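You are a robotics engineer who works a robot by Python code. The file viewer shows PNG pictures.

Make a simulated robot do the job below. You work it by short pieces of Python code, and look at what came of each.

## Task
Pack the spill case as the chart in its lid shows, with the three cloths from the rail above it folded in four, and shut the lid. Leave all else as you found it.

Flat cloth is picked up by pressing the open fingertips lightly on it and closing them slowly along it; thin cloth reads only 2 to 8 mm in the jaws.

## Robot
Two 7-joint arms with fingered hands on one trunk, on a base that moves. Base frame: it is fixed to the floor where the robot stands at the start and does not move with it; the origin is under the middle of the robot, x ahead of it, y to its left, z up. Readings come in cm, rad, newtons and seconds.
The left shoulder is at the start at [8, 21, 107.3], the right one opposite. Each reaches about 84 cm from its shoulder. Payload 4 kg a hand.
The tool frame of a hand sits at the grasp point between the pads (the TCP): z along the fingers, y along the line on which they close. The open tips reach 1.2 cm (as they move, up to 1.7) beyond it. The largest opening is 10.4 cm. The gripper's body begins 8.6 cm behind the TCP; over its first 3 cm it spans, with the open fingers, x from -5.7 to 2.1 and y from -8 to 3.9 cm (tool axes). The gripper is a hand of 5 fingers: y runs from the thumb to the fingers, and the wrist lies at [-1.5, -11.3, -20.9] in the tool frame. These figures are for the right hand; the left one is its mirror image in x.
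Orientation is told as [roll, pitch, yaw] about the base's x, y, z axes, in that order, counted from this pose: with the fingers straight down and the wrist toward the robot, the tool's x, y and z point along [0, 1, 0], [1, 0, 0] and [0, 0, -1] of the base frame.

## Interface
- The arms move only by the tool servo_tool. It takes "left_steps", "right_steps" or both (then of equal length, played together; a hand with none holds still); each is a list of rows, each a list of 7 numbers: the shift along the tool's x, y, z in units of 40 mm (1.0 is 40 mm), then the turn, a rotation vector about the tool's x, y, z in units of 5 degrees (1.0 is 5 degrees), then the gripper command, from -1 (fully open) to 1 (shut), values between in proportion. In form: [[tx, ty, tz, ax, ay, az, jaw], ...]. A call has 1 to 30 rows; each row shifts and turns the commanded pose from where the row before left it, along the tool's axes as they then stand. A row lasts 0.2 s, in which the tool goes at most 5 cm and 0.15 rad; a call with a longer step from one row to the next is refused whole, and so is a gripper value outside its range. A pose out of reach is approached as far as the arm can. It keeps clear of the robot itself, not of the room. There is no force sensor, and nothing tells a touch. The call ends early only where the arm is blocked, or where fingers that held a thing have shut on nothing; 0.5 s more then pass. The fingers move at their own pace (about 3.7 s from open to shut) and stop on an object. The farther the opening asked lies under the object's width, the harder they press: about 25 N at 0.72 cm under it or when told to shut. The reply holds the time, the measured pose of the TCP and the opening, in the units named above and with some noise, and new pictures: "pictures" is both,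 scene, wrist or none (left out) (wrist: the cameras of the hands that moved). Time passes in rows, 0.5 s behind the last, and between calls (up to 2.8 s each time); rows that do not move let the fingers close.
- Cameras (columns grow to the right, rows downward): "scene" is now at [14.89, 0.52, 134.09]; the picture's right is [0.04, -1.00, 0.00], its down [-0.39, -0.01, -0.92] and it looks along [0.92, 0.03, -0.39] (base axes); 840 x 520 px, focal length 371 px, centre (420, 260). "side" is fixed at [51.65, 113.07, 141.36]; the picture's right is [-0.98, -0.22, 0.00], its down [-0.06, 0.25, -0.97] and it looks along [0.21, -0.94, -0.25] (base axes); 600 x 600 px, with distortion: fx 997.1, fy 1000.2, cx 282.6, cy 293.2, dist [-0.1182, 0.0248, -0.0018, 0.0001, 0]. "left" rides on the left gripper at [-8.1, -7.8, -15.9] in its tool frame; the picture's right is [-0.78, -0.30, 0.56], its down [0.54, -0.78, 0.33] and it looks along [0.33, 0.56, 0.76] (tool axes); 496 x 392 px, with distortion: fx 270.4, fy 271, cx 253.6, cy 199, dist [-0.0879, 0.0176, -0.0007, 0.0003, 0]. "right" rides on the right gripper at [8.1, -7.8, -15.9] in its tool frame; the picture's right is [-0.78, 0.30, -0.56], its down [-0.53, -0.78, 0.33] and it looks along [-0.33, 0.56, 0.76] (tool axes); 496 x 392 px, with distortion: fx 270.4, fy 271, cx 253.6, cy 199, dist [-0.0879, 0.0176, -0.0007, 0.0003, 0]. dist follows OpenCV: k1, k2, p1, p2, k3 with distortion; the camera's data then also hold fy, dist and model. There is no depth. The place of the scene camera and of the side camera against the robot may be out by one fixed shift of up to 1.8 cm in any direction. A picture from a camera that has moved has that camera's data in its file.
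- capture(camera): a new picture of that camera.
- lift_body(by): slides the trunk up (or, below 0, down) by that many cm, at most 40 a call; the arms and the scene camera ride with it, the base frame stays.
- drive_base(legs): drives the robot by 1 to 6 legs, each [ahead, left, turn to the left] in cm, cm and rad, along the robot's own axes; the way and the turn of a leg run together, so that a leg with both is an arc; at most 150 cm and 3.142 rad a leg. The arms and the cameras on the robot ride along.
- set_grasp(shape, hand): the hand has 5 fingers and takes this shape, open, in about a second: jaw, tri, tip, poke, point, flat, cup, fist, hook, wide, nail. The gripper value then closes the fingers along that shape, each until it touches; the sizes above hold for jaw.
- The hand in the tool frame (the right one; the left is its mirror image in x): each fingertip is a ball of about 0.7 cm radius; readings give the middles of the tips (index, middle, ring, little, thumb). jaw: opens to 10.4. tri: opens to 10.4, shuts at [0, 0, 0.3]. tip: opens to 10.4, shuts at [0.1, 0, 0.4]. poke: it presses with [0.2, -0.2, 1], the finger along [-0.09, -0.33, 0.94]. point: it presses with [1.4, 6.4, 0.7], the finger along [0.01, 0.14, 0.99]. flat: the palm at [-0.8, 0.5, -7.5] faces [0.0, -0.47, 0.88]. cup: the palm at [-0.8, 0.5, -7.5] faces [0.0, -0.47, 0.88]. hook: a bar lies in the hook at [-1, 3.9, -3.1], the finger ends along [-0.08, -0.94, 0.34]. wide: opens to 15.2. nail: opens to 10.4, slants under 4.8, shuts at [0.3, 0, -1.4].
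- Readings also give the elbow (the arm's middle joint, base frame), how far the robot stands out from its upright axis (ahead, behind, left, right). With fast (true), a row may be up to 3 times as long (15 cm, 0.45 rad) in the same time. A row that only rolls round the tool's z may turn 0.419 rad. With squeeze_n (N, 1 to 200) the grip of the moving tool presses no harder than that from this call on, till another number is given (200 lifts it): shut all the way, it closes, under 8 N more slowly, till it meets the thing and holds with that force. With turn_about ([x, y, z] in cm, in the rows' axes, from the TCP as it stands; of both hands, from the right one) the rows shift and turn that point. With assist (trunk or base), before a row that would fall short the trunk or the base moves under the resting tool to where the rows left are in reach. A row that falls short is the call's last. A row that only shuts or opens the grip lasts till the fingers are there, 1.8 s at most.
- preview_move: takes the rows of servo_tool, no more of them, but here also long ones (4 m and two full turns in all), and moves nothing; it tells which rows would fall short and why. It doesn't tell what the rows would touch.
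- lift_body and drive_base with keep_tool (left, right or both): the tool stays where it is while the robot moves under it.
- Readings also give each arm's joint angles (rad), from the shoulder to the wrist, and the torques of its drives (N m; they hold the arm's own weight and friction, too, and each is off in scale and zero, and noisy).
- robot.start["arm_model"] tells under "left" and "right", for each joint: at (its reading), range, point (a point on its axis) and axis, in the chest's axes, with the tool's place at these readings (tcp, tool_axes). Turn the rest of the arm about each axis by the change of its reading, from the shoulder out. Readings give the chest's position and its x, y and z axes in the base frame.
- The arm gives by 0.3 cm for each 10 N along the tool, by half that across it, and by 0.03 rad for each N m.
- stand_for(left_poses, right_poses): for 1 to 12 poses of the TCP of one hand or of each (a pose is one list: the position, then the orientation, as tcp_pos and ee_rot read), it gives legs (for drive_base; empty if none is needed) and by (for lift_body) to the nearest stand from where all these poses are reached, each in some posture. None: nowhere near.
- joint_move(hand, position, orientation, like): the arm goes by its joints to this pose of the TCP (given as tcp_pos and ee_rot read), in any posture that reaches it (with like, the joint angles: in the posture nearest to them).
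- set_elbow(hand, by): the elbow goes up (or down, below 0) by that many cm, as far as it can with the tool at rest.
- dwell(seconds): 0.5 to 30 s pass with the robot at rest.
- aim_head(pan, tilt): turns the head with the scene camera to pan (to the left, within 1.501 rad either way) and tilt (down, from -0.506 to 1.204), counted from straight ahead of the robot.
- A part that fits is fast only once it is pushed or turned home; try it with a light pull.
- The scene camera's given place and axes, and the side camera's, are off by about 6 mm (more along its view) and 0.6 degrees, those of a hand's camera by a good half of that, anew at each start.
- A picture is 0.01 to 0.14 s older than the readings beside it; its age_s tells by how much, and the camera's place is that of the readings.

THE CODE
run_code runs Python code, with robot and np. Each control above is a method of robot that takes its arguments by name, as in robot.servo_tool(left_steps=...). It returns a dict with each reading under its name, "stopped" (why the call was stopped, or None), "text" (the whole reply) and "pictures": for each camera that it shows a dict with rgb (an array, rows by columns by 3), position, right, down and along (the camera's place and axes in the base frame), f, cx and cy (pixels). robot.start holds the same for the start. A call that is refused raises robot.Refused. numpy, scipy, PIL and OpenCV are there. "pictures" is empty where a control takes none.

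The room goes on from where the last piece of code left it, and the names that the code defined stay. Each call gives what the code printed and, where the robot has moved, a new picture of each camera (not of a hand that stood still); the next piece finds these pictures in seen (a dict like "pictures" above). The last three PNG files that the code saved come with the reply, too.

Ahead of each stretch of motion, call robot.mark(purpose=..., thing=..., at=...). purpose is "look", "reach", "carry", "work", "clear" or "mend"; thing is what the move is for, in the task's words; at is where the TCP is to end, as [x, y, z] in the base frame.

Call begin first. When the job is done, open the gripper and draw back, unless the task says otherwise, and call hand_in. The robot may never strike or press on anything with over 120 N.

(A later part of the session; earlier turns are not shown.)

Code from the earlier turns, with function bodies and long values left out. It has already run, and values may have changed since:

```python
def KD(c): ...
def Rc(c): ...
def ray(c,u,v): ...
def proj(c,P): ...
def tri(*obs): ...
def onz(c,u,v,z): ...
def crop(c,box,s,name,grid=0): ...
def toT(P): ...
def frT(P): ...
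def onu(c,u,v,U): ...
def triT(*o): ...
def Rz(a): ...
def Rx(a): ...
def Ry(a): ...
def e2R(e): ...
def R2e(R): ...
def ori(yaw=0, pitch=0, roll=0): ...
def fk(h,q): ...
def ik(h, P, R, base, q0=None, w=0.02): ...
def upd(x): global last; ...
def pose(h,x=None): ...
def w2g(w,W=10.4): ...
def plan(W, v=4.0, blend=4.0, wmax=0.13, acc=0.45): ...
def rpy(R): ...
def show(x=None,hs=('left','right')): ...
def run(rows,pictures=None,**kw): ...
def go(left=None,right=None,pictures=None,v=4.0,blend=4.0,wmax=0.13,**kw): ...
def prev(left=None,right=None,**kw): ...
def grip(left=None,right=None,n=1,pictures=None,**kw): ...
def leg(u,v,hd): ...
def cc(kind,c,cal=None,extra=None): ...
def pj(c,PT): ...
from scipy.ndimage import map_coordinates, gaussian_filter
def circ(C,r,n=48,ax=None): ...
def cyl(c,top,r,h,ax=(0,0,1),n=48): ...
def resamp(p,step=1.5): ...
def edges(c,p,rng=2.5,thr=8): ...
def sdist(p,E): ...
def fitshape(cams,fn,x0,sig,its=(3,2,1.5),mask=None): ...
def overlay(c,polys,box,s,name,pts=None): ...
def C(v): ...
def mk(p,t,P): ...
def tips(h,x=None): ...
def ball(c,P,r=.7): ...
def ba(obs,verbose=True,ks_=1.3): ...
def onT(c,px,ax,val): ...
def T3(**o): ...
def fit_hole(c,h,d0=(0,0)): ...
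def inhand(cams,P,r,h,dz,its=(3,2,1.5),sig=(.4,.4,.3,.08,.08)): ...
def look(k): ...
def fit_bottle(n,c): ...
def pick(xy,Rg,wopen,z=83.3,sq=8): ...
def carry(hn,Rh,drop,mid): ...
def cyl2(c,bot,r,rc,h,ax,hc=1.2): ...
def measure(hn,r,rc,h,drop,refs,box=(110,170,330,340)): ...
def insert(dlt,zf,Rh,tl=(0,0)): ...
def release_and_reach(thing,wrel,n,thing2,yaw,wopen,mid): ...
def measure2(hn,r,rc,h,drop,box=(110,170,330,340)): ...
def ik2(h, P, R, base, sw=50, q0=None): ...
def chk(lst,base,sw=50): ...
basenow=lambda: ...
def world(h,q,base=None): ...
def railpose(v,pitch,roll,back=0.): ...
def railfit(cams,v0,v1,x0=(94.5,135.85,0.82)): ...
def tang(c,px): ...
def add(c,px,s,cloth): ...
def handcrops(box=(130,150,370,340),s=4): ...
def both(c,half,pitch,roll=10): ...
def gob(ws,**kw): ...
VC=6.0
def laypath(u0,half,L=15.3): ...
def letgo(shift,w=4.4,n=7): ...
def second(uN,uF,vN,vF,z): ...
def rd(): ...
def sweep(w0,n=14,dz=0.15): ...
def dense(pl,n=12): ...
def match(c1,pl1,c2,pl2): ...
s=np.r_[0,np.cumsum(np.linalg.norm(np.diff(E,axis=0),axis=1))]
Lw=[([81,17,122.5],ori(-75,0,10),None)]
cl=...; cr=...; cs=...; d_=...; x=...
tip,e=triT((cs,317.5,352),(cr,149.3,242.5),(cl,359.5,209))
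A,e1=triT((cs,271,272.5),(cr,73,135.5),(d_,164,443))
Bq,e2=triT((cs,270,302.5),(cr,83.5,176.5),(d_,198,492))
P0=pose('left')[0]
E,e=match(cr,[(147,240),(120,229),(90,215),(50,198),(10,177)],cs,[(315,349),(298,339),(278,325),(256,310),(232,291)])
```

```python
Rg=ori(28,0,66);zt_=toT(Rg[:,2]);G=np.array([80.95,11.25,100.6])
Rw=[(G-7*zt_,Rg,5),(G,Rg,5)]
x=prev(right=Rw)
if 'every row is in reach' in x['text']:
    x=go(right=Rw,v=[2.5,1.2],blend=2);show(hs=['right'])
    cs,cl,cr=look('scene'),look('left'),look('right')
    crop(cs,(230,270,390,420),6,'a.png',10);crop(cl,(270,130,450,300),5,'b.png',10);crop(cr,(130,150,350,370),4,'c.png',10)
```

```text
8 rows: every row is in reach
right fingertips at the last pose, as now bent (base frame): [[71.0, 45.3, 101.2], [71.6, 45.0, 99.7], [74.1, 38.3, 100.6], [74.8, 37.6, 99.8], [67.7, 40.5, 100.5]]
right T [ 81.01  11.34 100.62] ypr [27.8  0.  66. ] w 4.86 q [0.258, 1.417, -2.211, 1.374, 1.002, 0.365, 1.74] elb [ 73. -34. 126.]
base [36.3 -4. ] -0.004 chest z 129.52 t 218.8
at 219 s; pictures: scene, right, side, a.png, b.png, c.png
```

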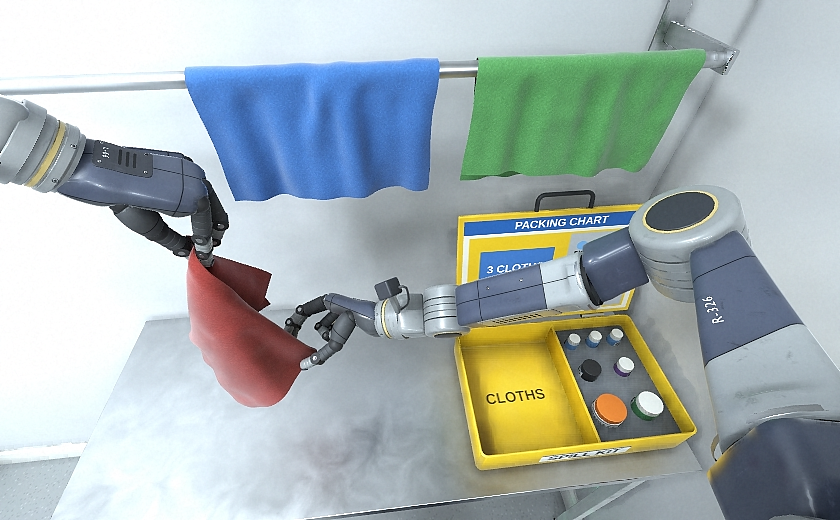

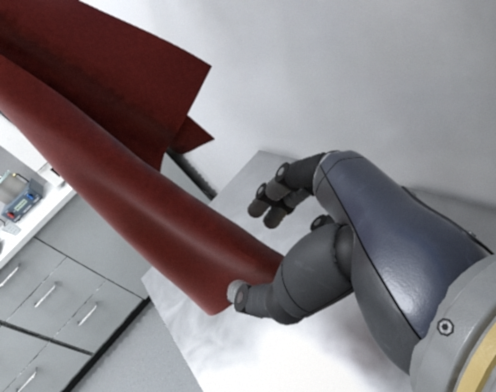

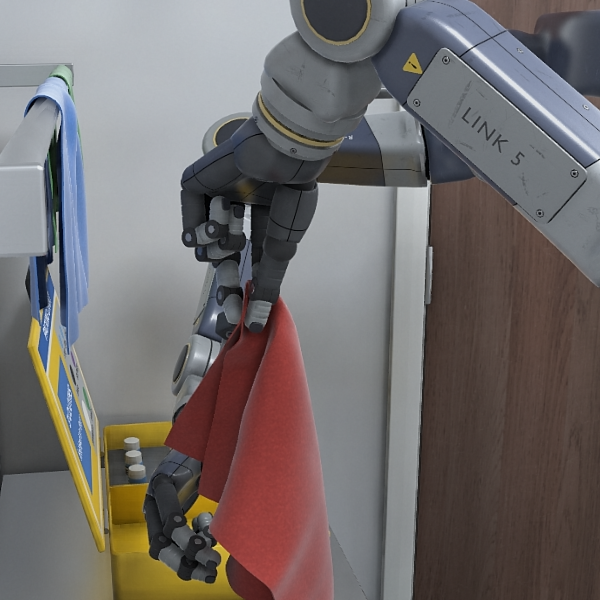

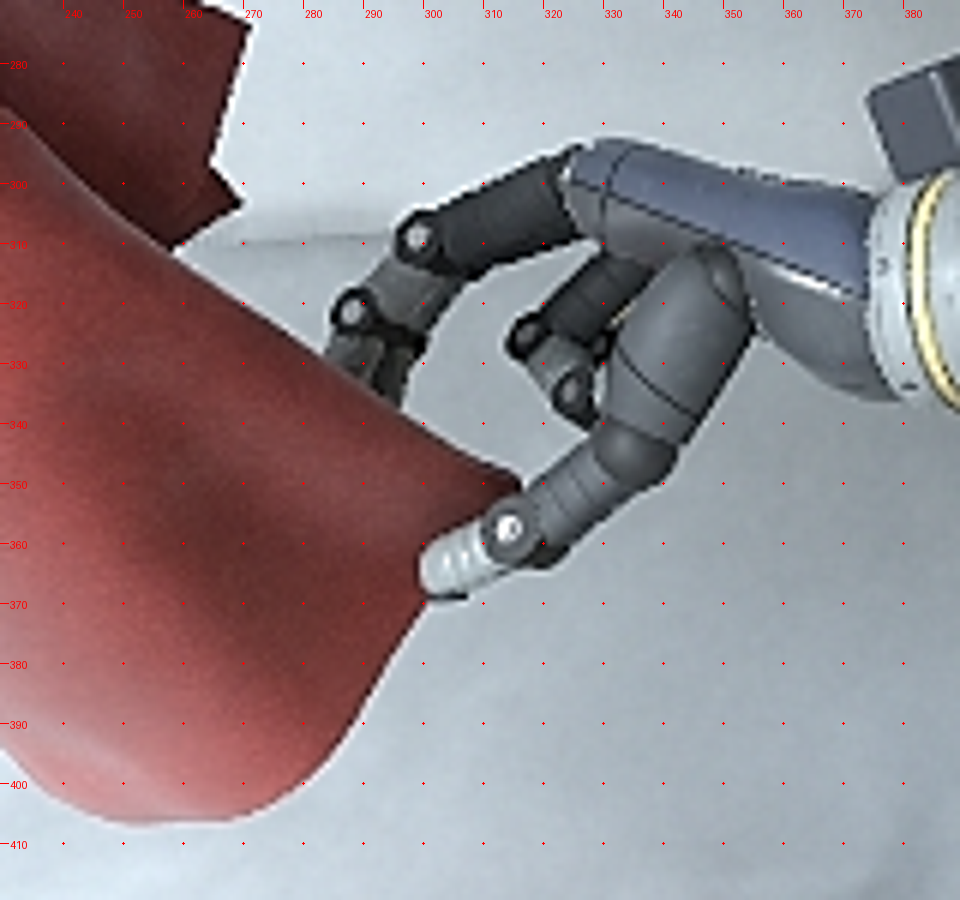

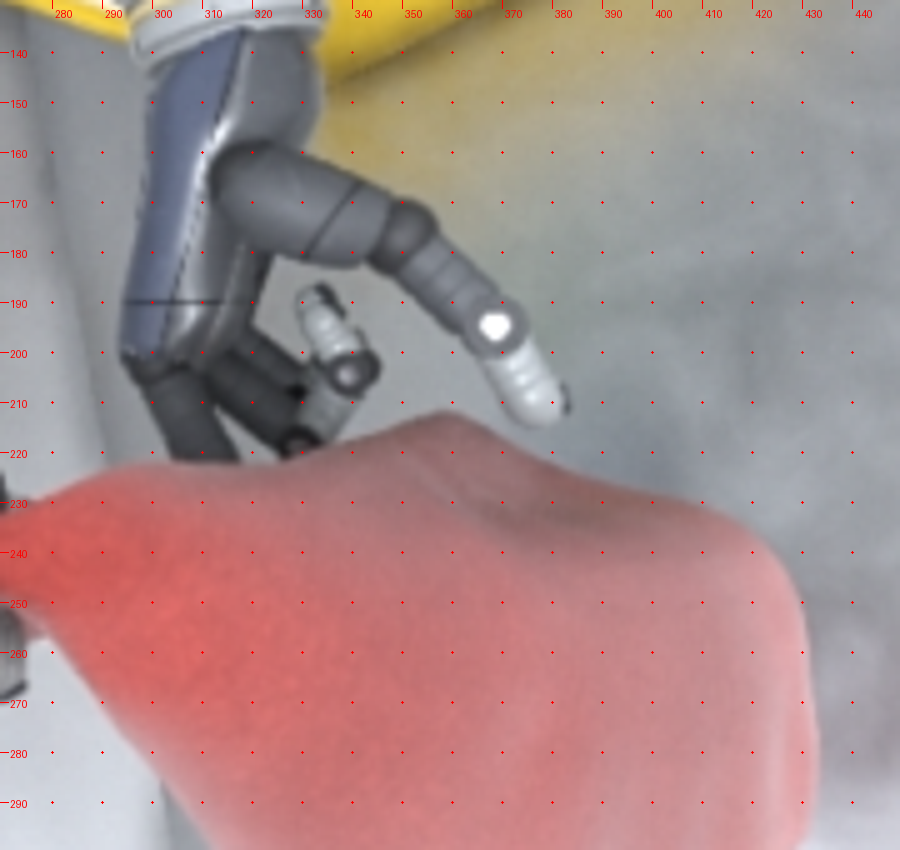

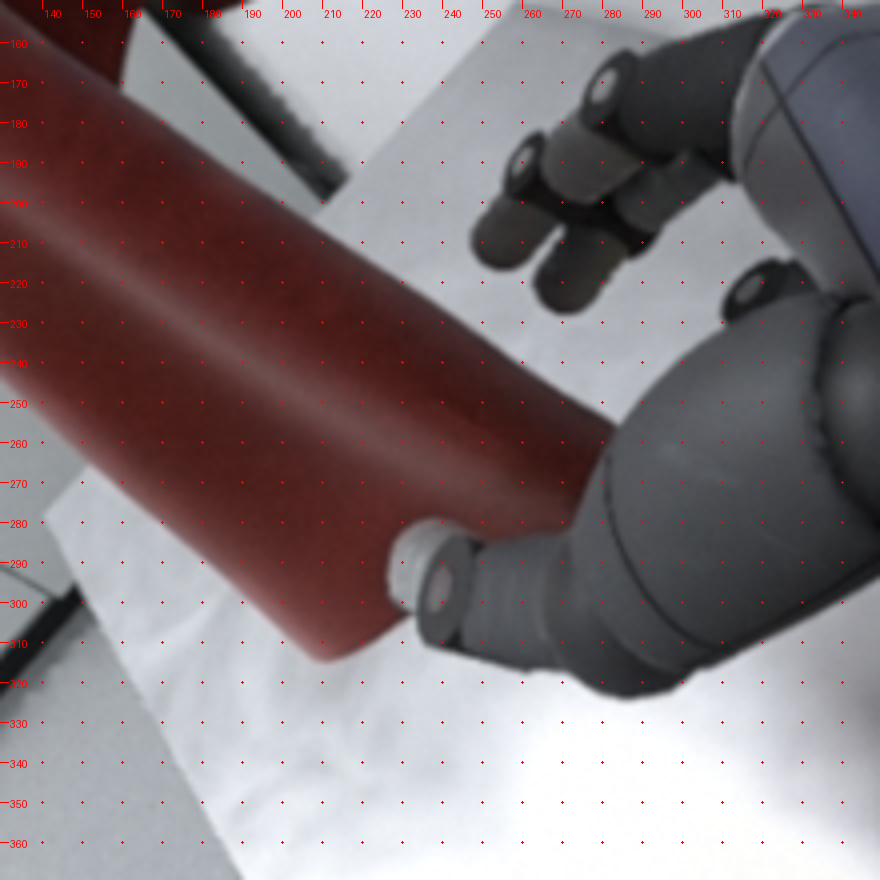

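```python
rows=[[0,0,0.2/4,0,0,0,w2g(w)] for w in (4.4,3.8,3.2)]+[[0,0,0,0,0,0,1]]
x=run({'right':rows},squeeze_n=10);show(hs=['right']);print(x['right_fingertips'])
cs,cl,cr=look('scene'),look('left'),look('right')
crop(cs,(230,270,390,420),6,'a.png',10);crop(cr,(130,150,350,370),4,'c.png',10)
print(np.linalg.norm(pose('left')[0]-pose('right')[0]))
```

```text
right T [ 80.74  11.86 100.4 ] ypr [27.8  0.  66. ] w 0.0 q [0.251, 1.4, -2.197, 1.372, 1.005, 0.349, 1.724] elb [ 73. -34. 126.]
base [36.3 -4. ] -0.004 chest z 129.52 t 222.1
[[1.0, 0.19, 0.39], [-0.68, 0.07, 0.47], [-2.44, -0.73, -6.12], [-3.64, -0.69, -6.71], [0.03, -1.23, 0.4]]
22.64405882345301
at 222 s; pictures: scene, right, side, a.png, c.png
```

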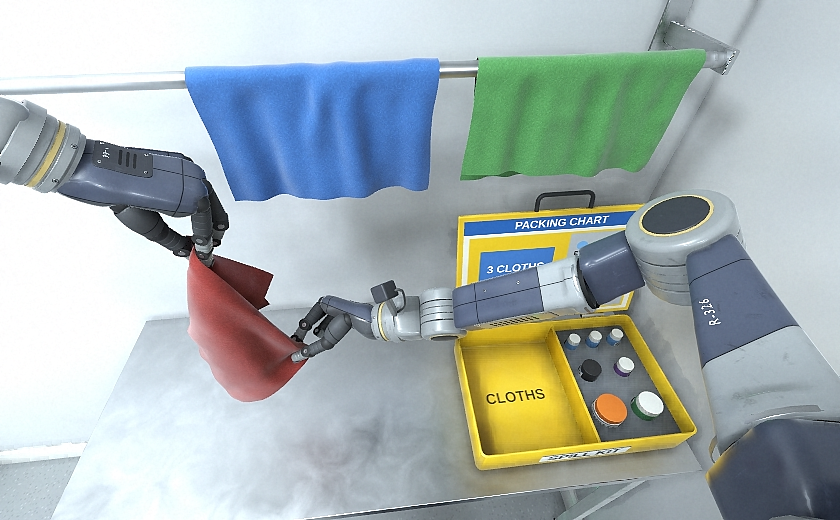

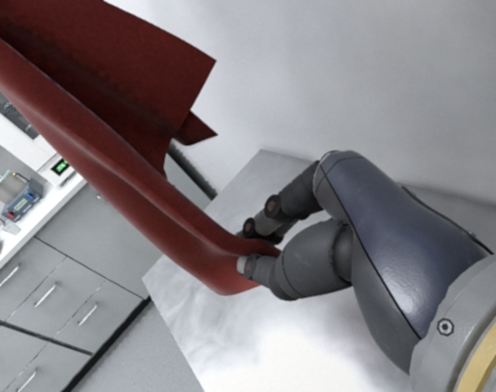

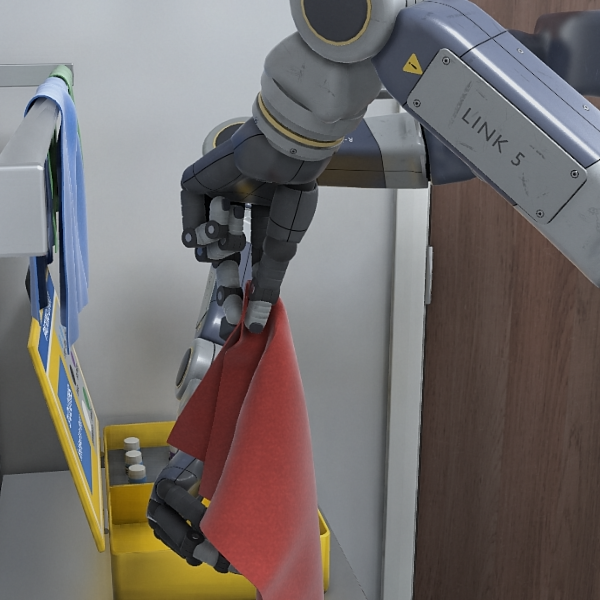

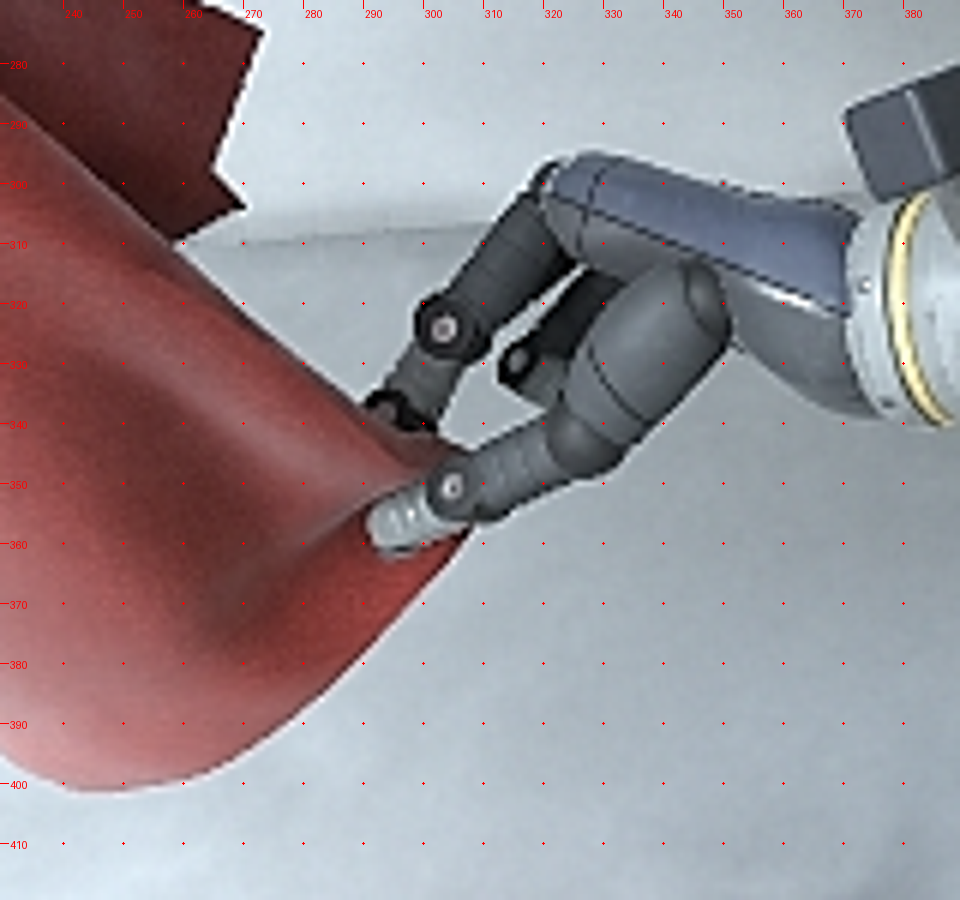

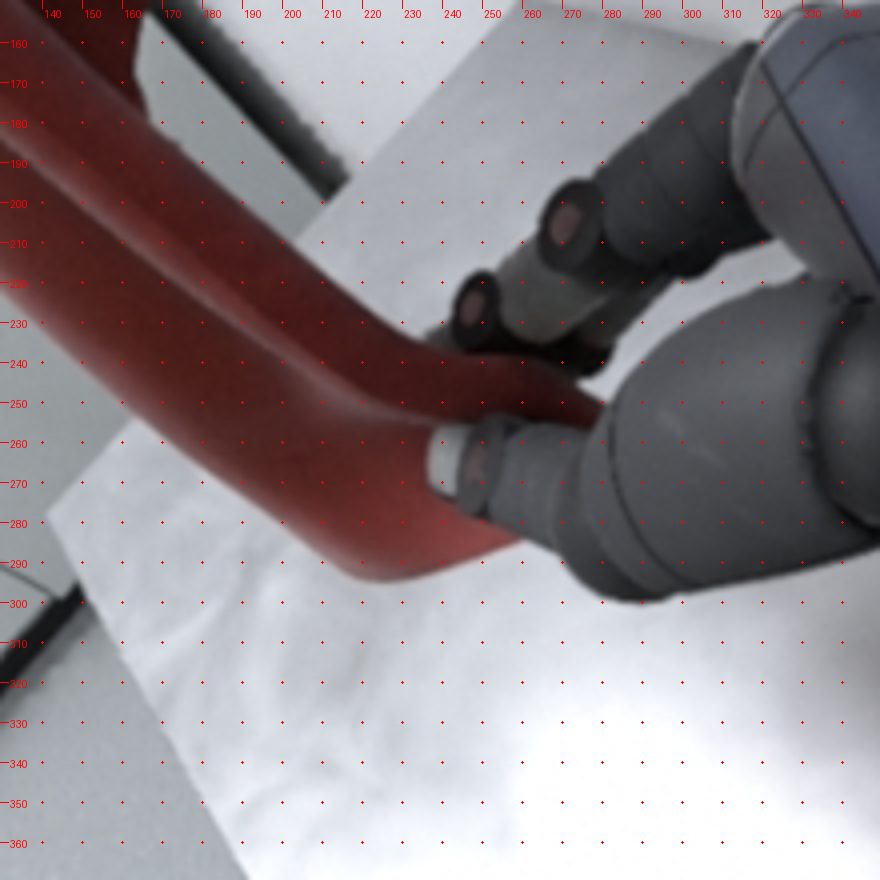

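```python
Lw=[([80,19,117],ori(-35,0,0),None),([77,18.3,108],ori(0,0,-8),None)]
Rw=[([80,1.5,101.5],ori(12,0,40),None),([77,-6.3,108],ori(0,0,8),None)]
x=prev(left=Lw,right=Rw)
if 'every row is in reach' in x['text']:
    x=go(left=Lw,right=Rw,v=2,blend=8);show()
    cs,cl,cr,d_=look('scene'),look('left'),look('right'),look('side')
    crop(cs,(190,280,460,480),4,'a.png',10);crop(d_,(180,400,400,600),5,'b.png',20)
```

```text
13 rows: every row is in reach
left fingertips at the last pose, as now bent (base frame): [[64.0, 46.4, 107.9], [63.0, 48.3, 107.5], [61.6, 50.4, 114.2], [61.0, 51.5, 114.6], [62.7, 47.0, 107.6]]
right fingertips at the last pose, as now bent (base frame): [[72.9, 25.9, 107.7], [73.5, 24.3, 107.4], [73.8, 21.5, 114.0], [74.3, 20.4, 114.3], [72.0, 24.4, 107.6]]
left T [ 76.91  18.25 108.04] ypr [-0.3 -0.4 -7.9] w 0.0 q [1.365, 1.134, -1.395, 2.267, 0.955, -1.431, 0.808] elb [ 48.  44. 116.]
right T [ 77.02  -6.41 108.04] ypr [ 0.2 -0.2  8. ] w 0.0 q [0.476, 1.606, -1.627, 2.133, 0.911, -1.452, 1.756] elb [ 70. -41. 131.]
base [36.3 -4. ] -0.004 chest z 129.48 t 225.6
at 227 s; pictures: scene, right, left, side, a.png, b.png
```

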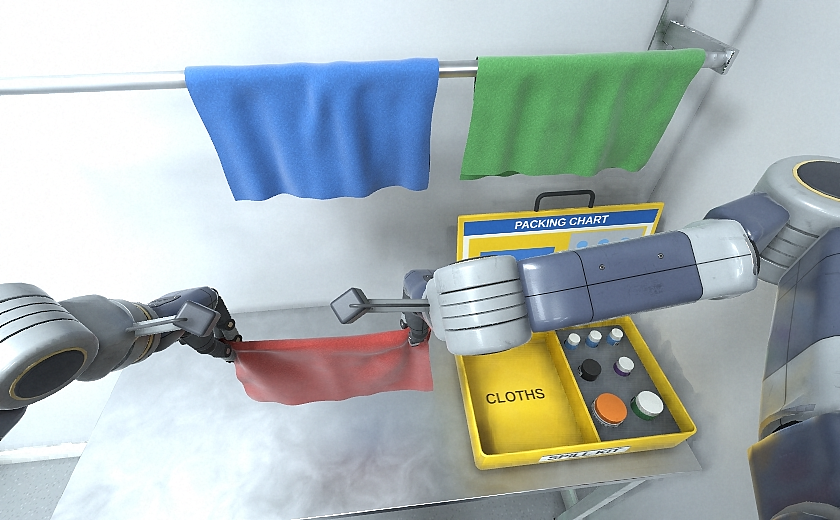

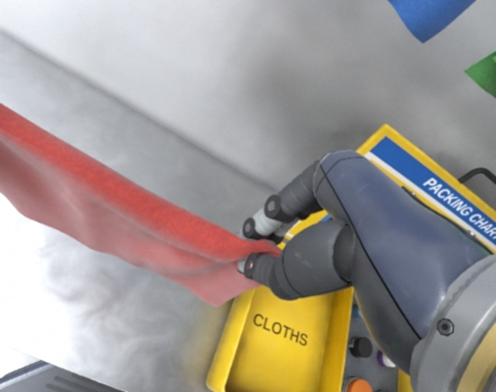

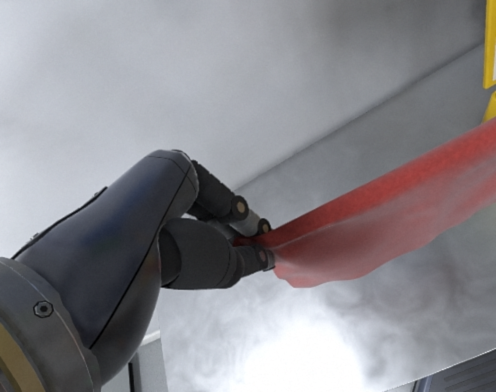

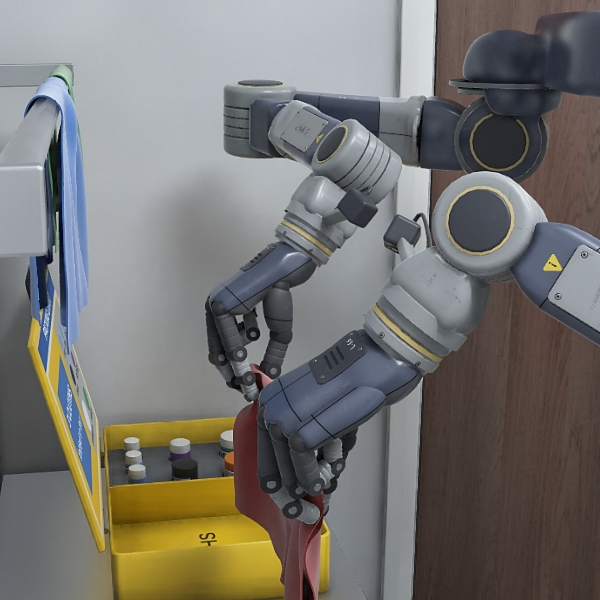

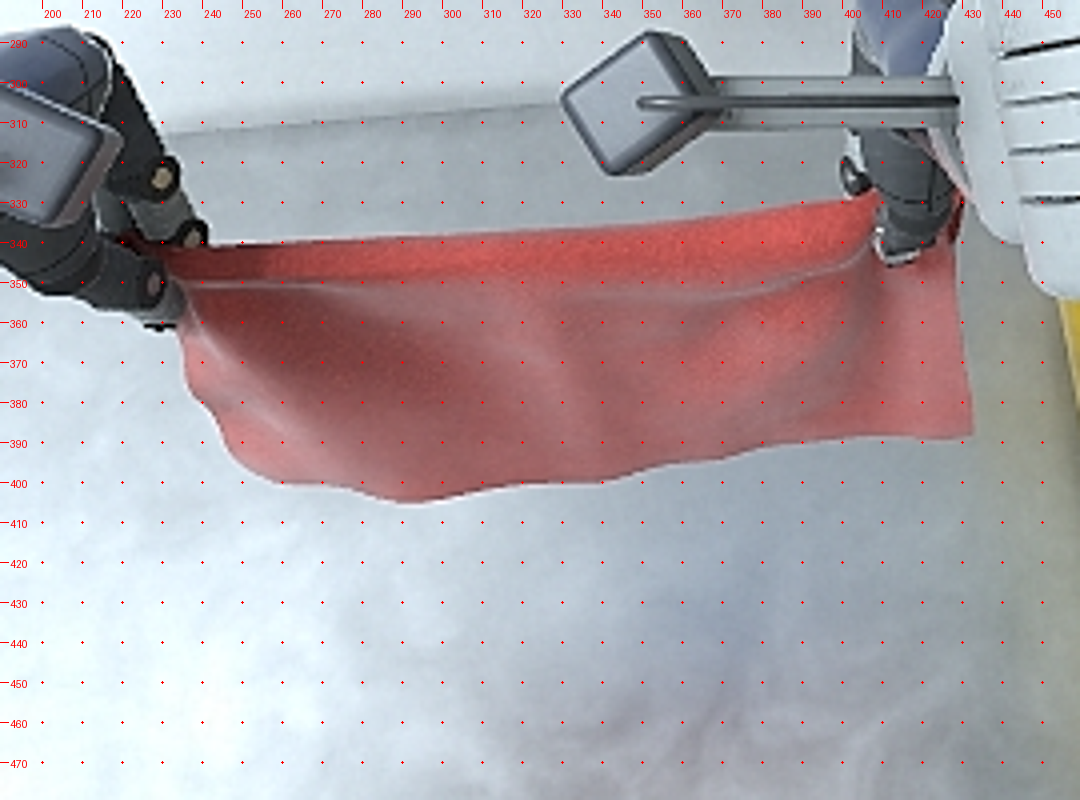

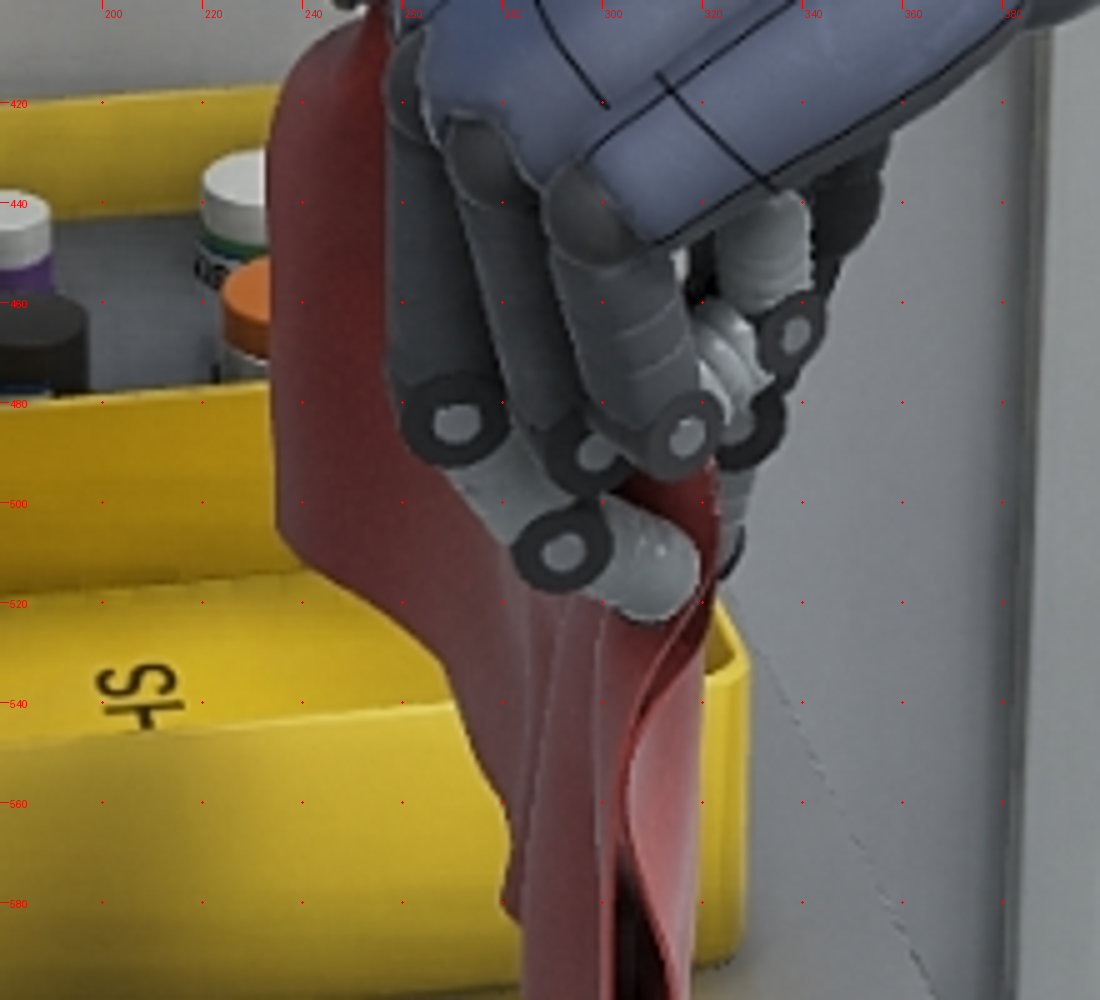

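```python
ws=laypath(68.5,12.4)[1:];ws[0]=both([68,VC,96.5],12.4,-5,8);mk('mend','red cloth',[86.8,VC,80])
x=prev(left=[w[0] for w in ws],right=[w[1] for w in ws],v=2.5)
if 'every row is in reach' in x['text']:
    x=gob(ws,v=[2.5,1.6,1.6,1.6,1.6,1.3],blend=3);show()
    cs=look('scene');crop(cs,(240,320,460,480),5,'a.png',10)
```

```text
17 rows: every row is in reach
left fingertips at the last pose, as now bent (base frame): [[73.1, 50.5, 79.7], [72.0, 52.4, 79.4], [72.1, 55.1, 85.9], [71.6, 56.3, 86.4], [71.7, 51.1, 79.8]]
right fingertips at the last pose, as now bent (base frame): [[82.0, 29.8, 79.6], [82.5, 28.2, 79.3], [84.7, 26.1, 86.0], [85.2, 25.0, 86.3], [81.2, 28.4, 79.9]]
left T [86.95 18.43 79.93] ypr [ -0.1 -14.8  -8. ] w 0.0 q [0.974, 0.901, -1.759, 1.288, 0.838, -0.852, 0.606] elb [ 56.  38. 111.]
right T [86.92 -6.34 79.88] ypr [ -0.1 -14.8   8. ] w 0.0 q [0.262, 1.18, -2.07, 1.183, 0.906, -0.74, 1.44] elb [ 71. -34. 119.]
base [36.3 -4. ] -0.004 chest z 129.48 t 231.7
at 232 s; pictures: scene, right, left, side, a.png
```

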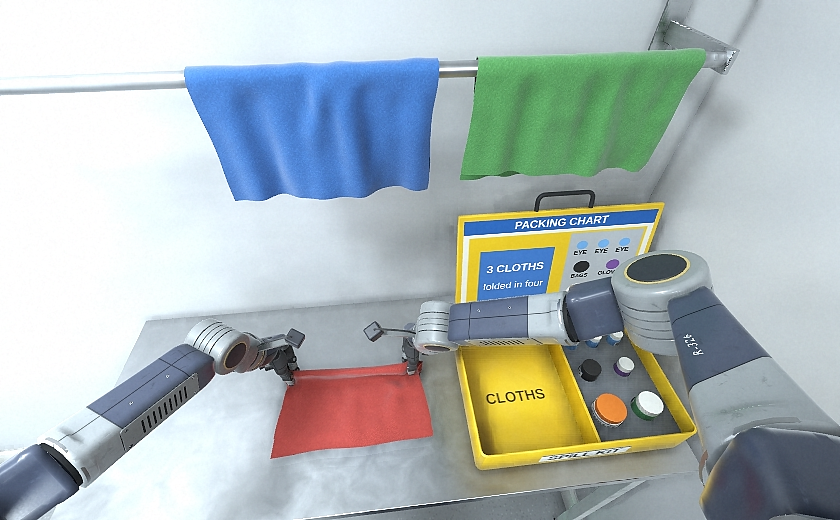

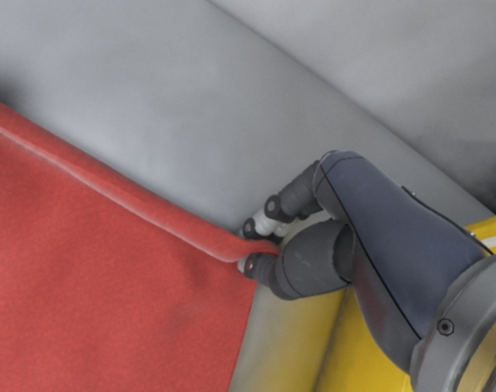

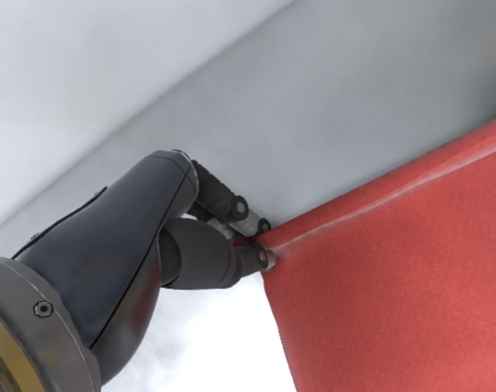

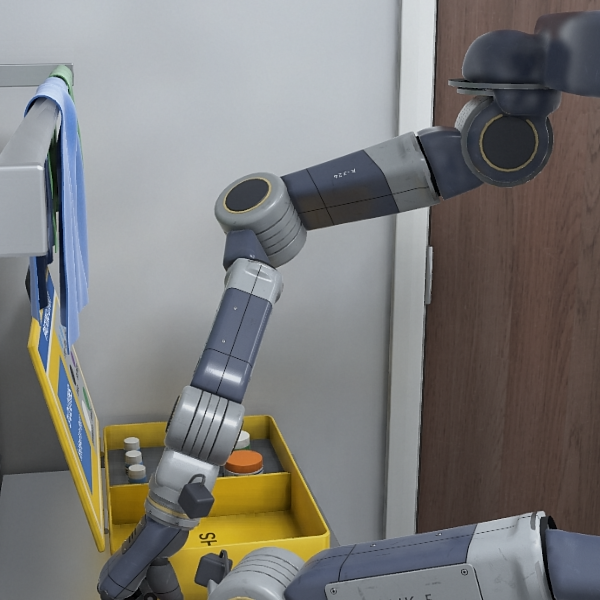

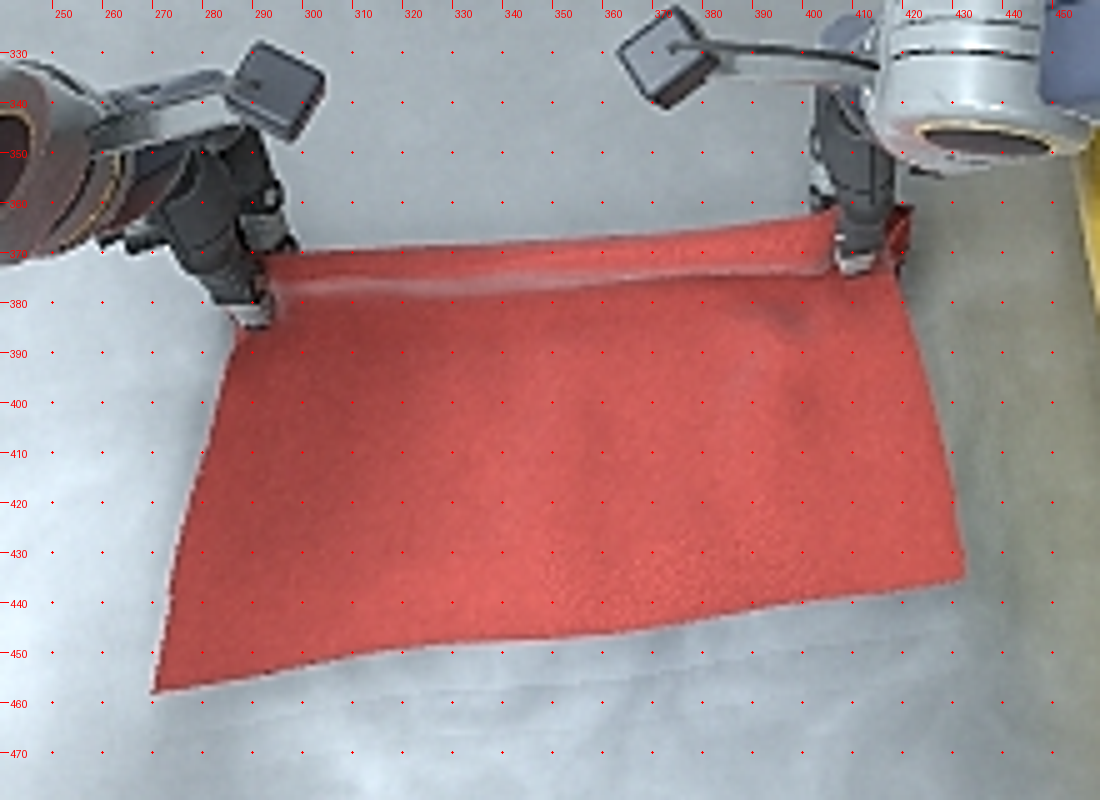

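```python
mk('clear','red cloth',[88.5,VC,85])
x=letgo([1.8,0,0.9])
PL,RL=pose('left');PR,RR=pose('right')
x=go(left=[(PL+[0,0,4.5],ori(-5,-8,-5),6)],right=[(PR+[0,0,4.5],ori(5,-8,5),6)],v=2.5);show()
cs=look('scene')
def enh(c,box,s,name):
    a=c['rgb'][box[1]:box[3],box[0]:box[2]].astype(float);g=a.mean(2);m=(a.max(2)-a.min(2))>45
    lo,hi=np.percentile(g[m],[1,99]);g=np.clip((gaussian_filter(g,.7)-lo)/(hi-lo),0,1)*255
    d=dict(c);full=c['rgb'].copy();full[box[1]:box[3],box[0]:box[2]]=g[...,None].astype(np.uint8);d['rgb']=full;crop(d,box,s,name,10)
crop(cs,(240,320,460,480),5,'a.png',10);enh(cs,(240,320,460,480),5,'b.png')
```

```text
left T [88.79 18.36 85.34] ypr [-5.  -8.1 -5.1] w 5.86 q [1.007, 0.986, -1.751, 1.438, 0.792, -0.867, 0.599] elb [ 56.  39. 113.]
right T [88.78 -6.42 85.27] ypr [ 5.  -8.1  4.9] w 5.89 q [0.286, 1.306, -2.068, 1.328, 0.824, -0.796, 1.457] elb [ 72. -35. 122.]
base [36.3 -4. ] -0.004 chest z 129.46 t 234.6
at 235 s; pictures: scene, right, left, side, a.png, b.png
```

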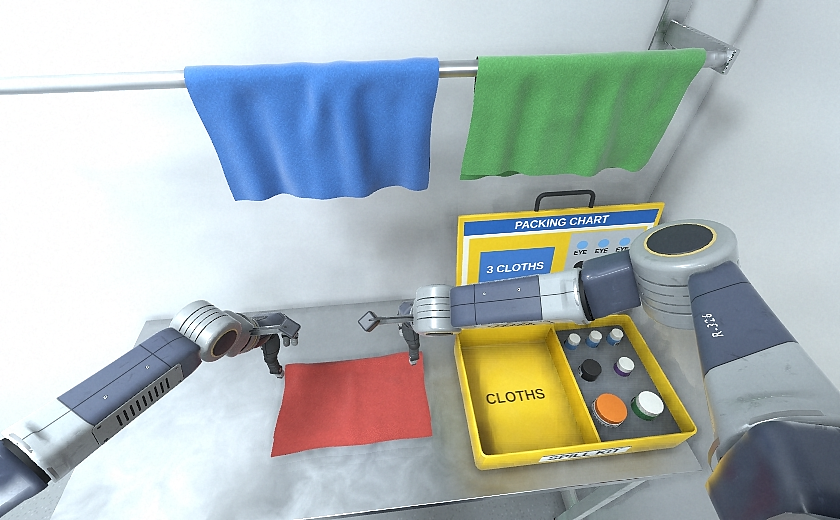

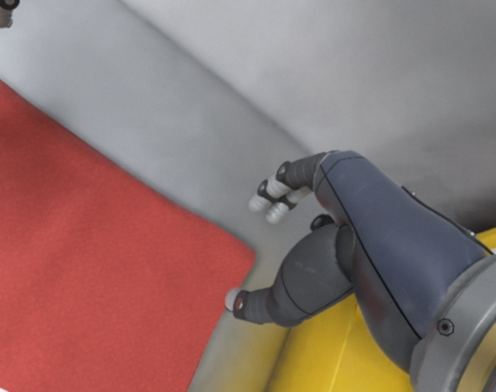

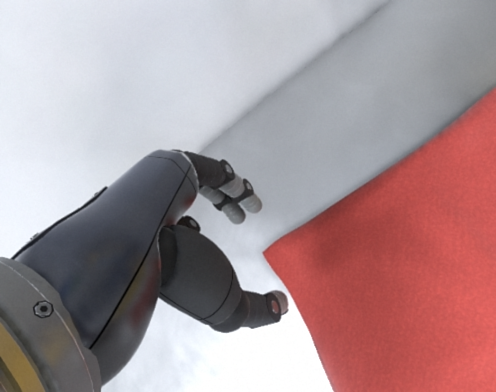

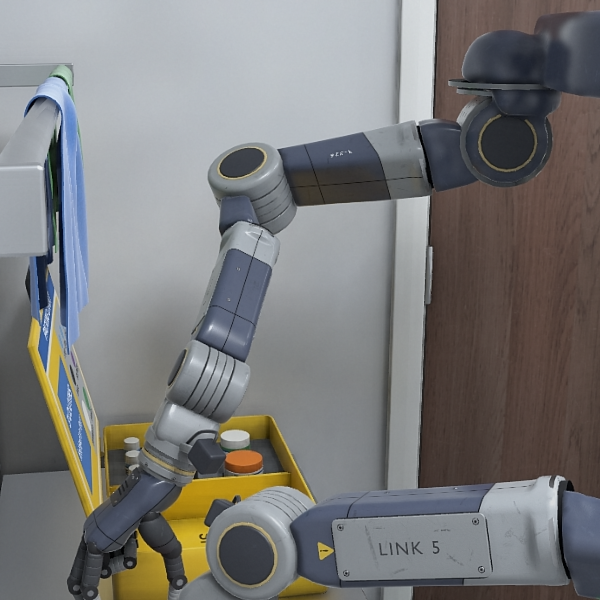

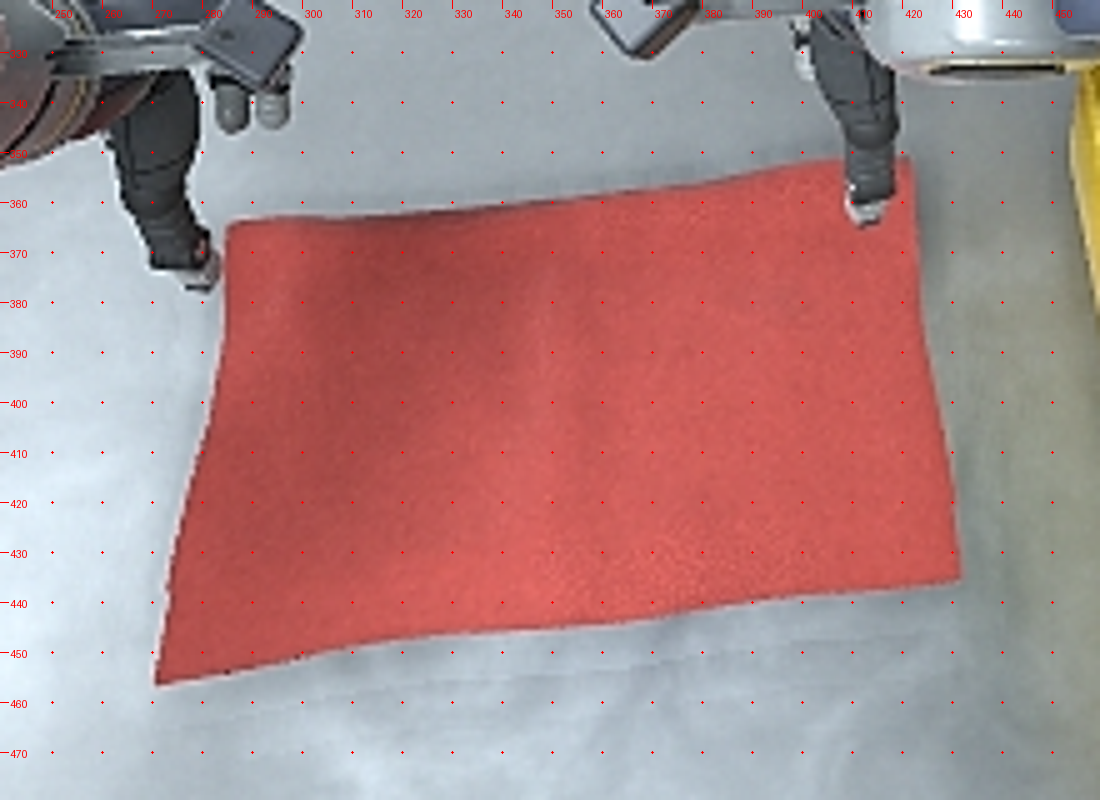

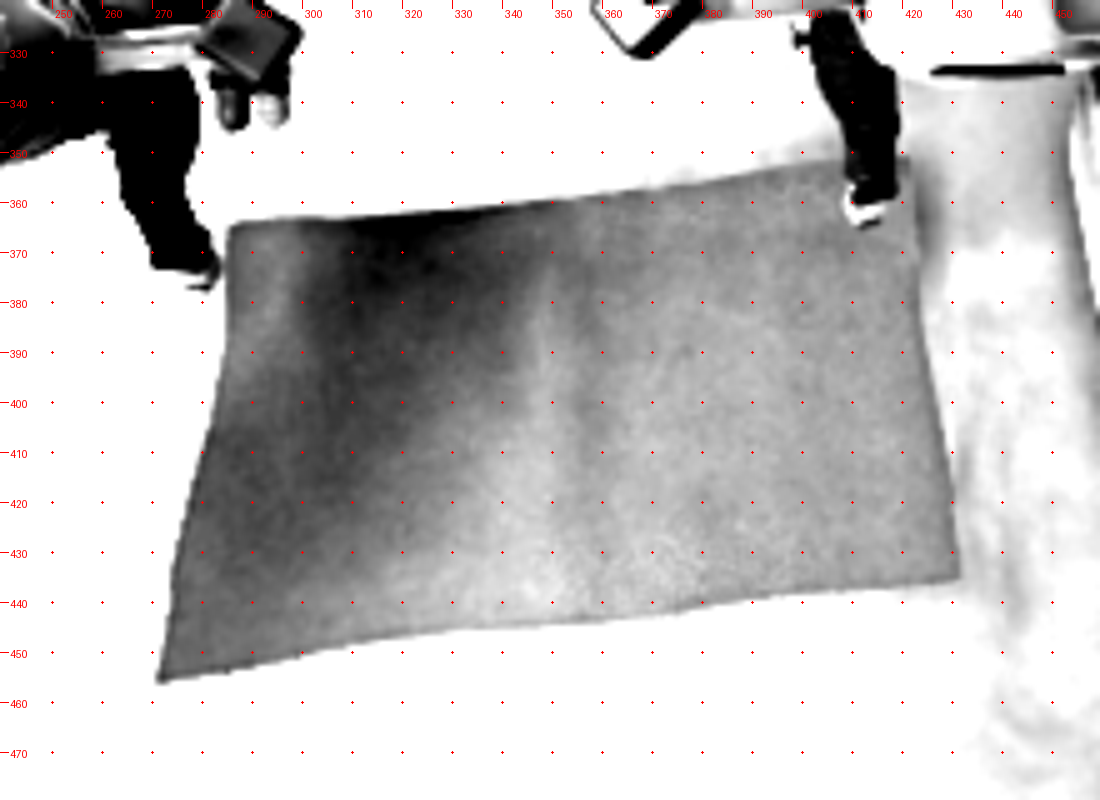

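```python
Q={n:onT(cs,px,2,78.4) for n,px in dict(NL=(270.5,456.5),NR=(431.5,435.5),FL=(285,364.5),FR=(421.5,350.5),Nm=(352,444),Fm=(353,359.3),Lm=(282,404),Rm=(425,394)).items()}
for n in Q: print(n,Q[n].round(2))
vN=(Q['NL'][1]+Q['NR'][1])/2;vF=(Q['FL'][1]+Q['FR'][1])/2;uN=77.5;uF=88.2;print(vN,vF)
W2=9.0
Lw=[([82,16,87],ori(-45,0,0),7.5),([uN,vN,84.5],ori(-90),W2),([uN,vN,81],ori(-90),W2),([uN,vN,79.05],ori(-90),W2)]
Rw=[([89,-2,86],ori(45,0,0),7.5),([uF,vF,84.5],ori(88),W2),([uF,vF,81],ori(88),W2),([uF,vF,79.05],ori(88),W2)]
x=prev(left=Lw,right=Rw)
if 'every row is in reach' in x['text']:
    mk('reach','red cloth',[uN,vN,79.3]);x=go(left=Lw,right=Rw,v=[3,3,1.6,0.8],blend=[3,2.5,.5]);show();rd()
    crop(look('left'),(150,100,400,392),4,'a.png')
```

```text
NL [72.67 20.55 78.4 ]
NR [73.18 -8.99 78.4 ]
FL [91.04 20.6  78.4 ]
FR [91.28 -9.06 78.4 ]
Nm [73.25  5.87 78.4 ]
Fm [90.72  6.02 78.4 ]
Lm [82.3  19.94 78.4 ]
Rm [81.31 -8.7  78.4 ]
5.779357063257623 5.768718537375157
15 rows: every row is in reach
left fingertips at the last pose, as now bent (base frame): [[69.4, 32.5, 78.6], [71.1, 33.2, 78.6], [70.8, 37.9, 84.5], [71.8, 38.4, 85.2], [67.3, 39.8, 78.7]]
right fingertips at the last pose, as now bent (base frame): [[76.4, 43.6, 78.7], [78.1, 44.3, 78.7], [81.2, 40.8, 84.7], [82.3, 41.0, 85.3], [80.1, 37.0, 78.8]]
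left T [77.43  5.74 79.25] ypr [-90.1   0.2   0.2] w 8.86 q [0.845, 0.948, -1.958, 1.311, 1.695, -0.764, -1.267] elb [ 60.  37. 113.]
right T [88.16  5.89 79.24] ypr [87.8  0.3  0. ] w 8.96 q [-0.106, 1.018, -1.609, 0.52, 2.028, -0.744, -1.297] elb [ 70. -24. 114.]
base [36.3 -4. ] -0.004 chest z 129.55 t 238.5
left [77.43  5.74 79.25] [-0.16, 7.67, 3.15, 2.17, 0.16, 0.16, -0.06] tips z [78.85 79.   78.96] [[-0.92, 5.18, 0.41], [0.87, 5.22, 0.27], [0.03, -5.33, 0.27]]
right [88.16  5.89 79.24] [0.28, 10.67, 1.99, 1.43, 0.2, -0.04, -0.01] tips z [78.9  78.91 78.94] [[0.88, 5.26, 0.37], [-0.88, 5.0, 0.36], [-0.01, -5.33, 0.27]]
at 238 s; pictures: scene, right, left, side, a.png
```

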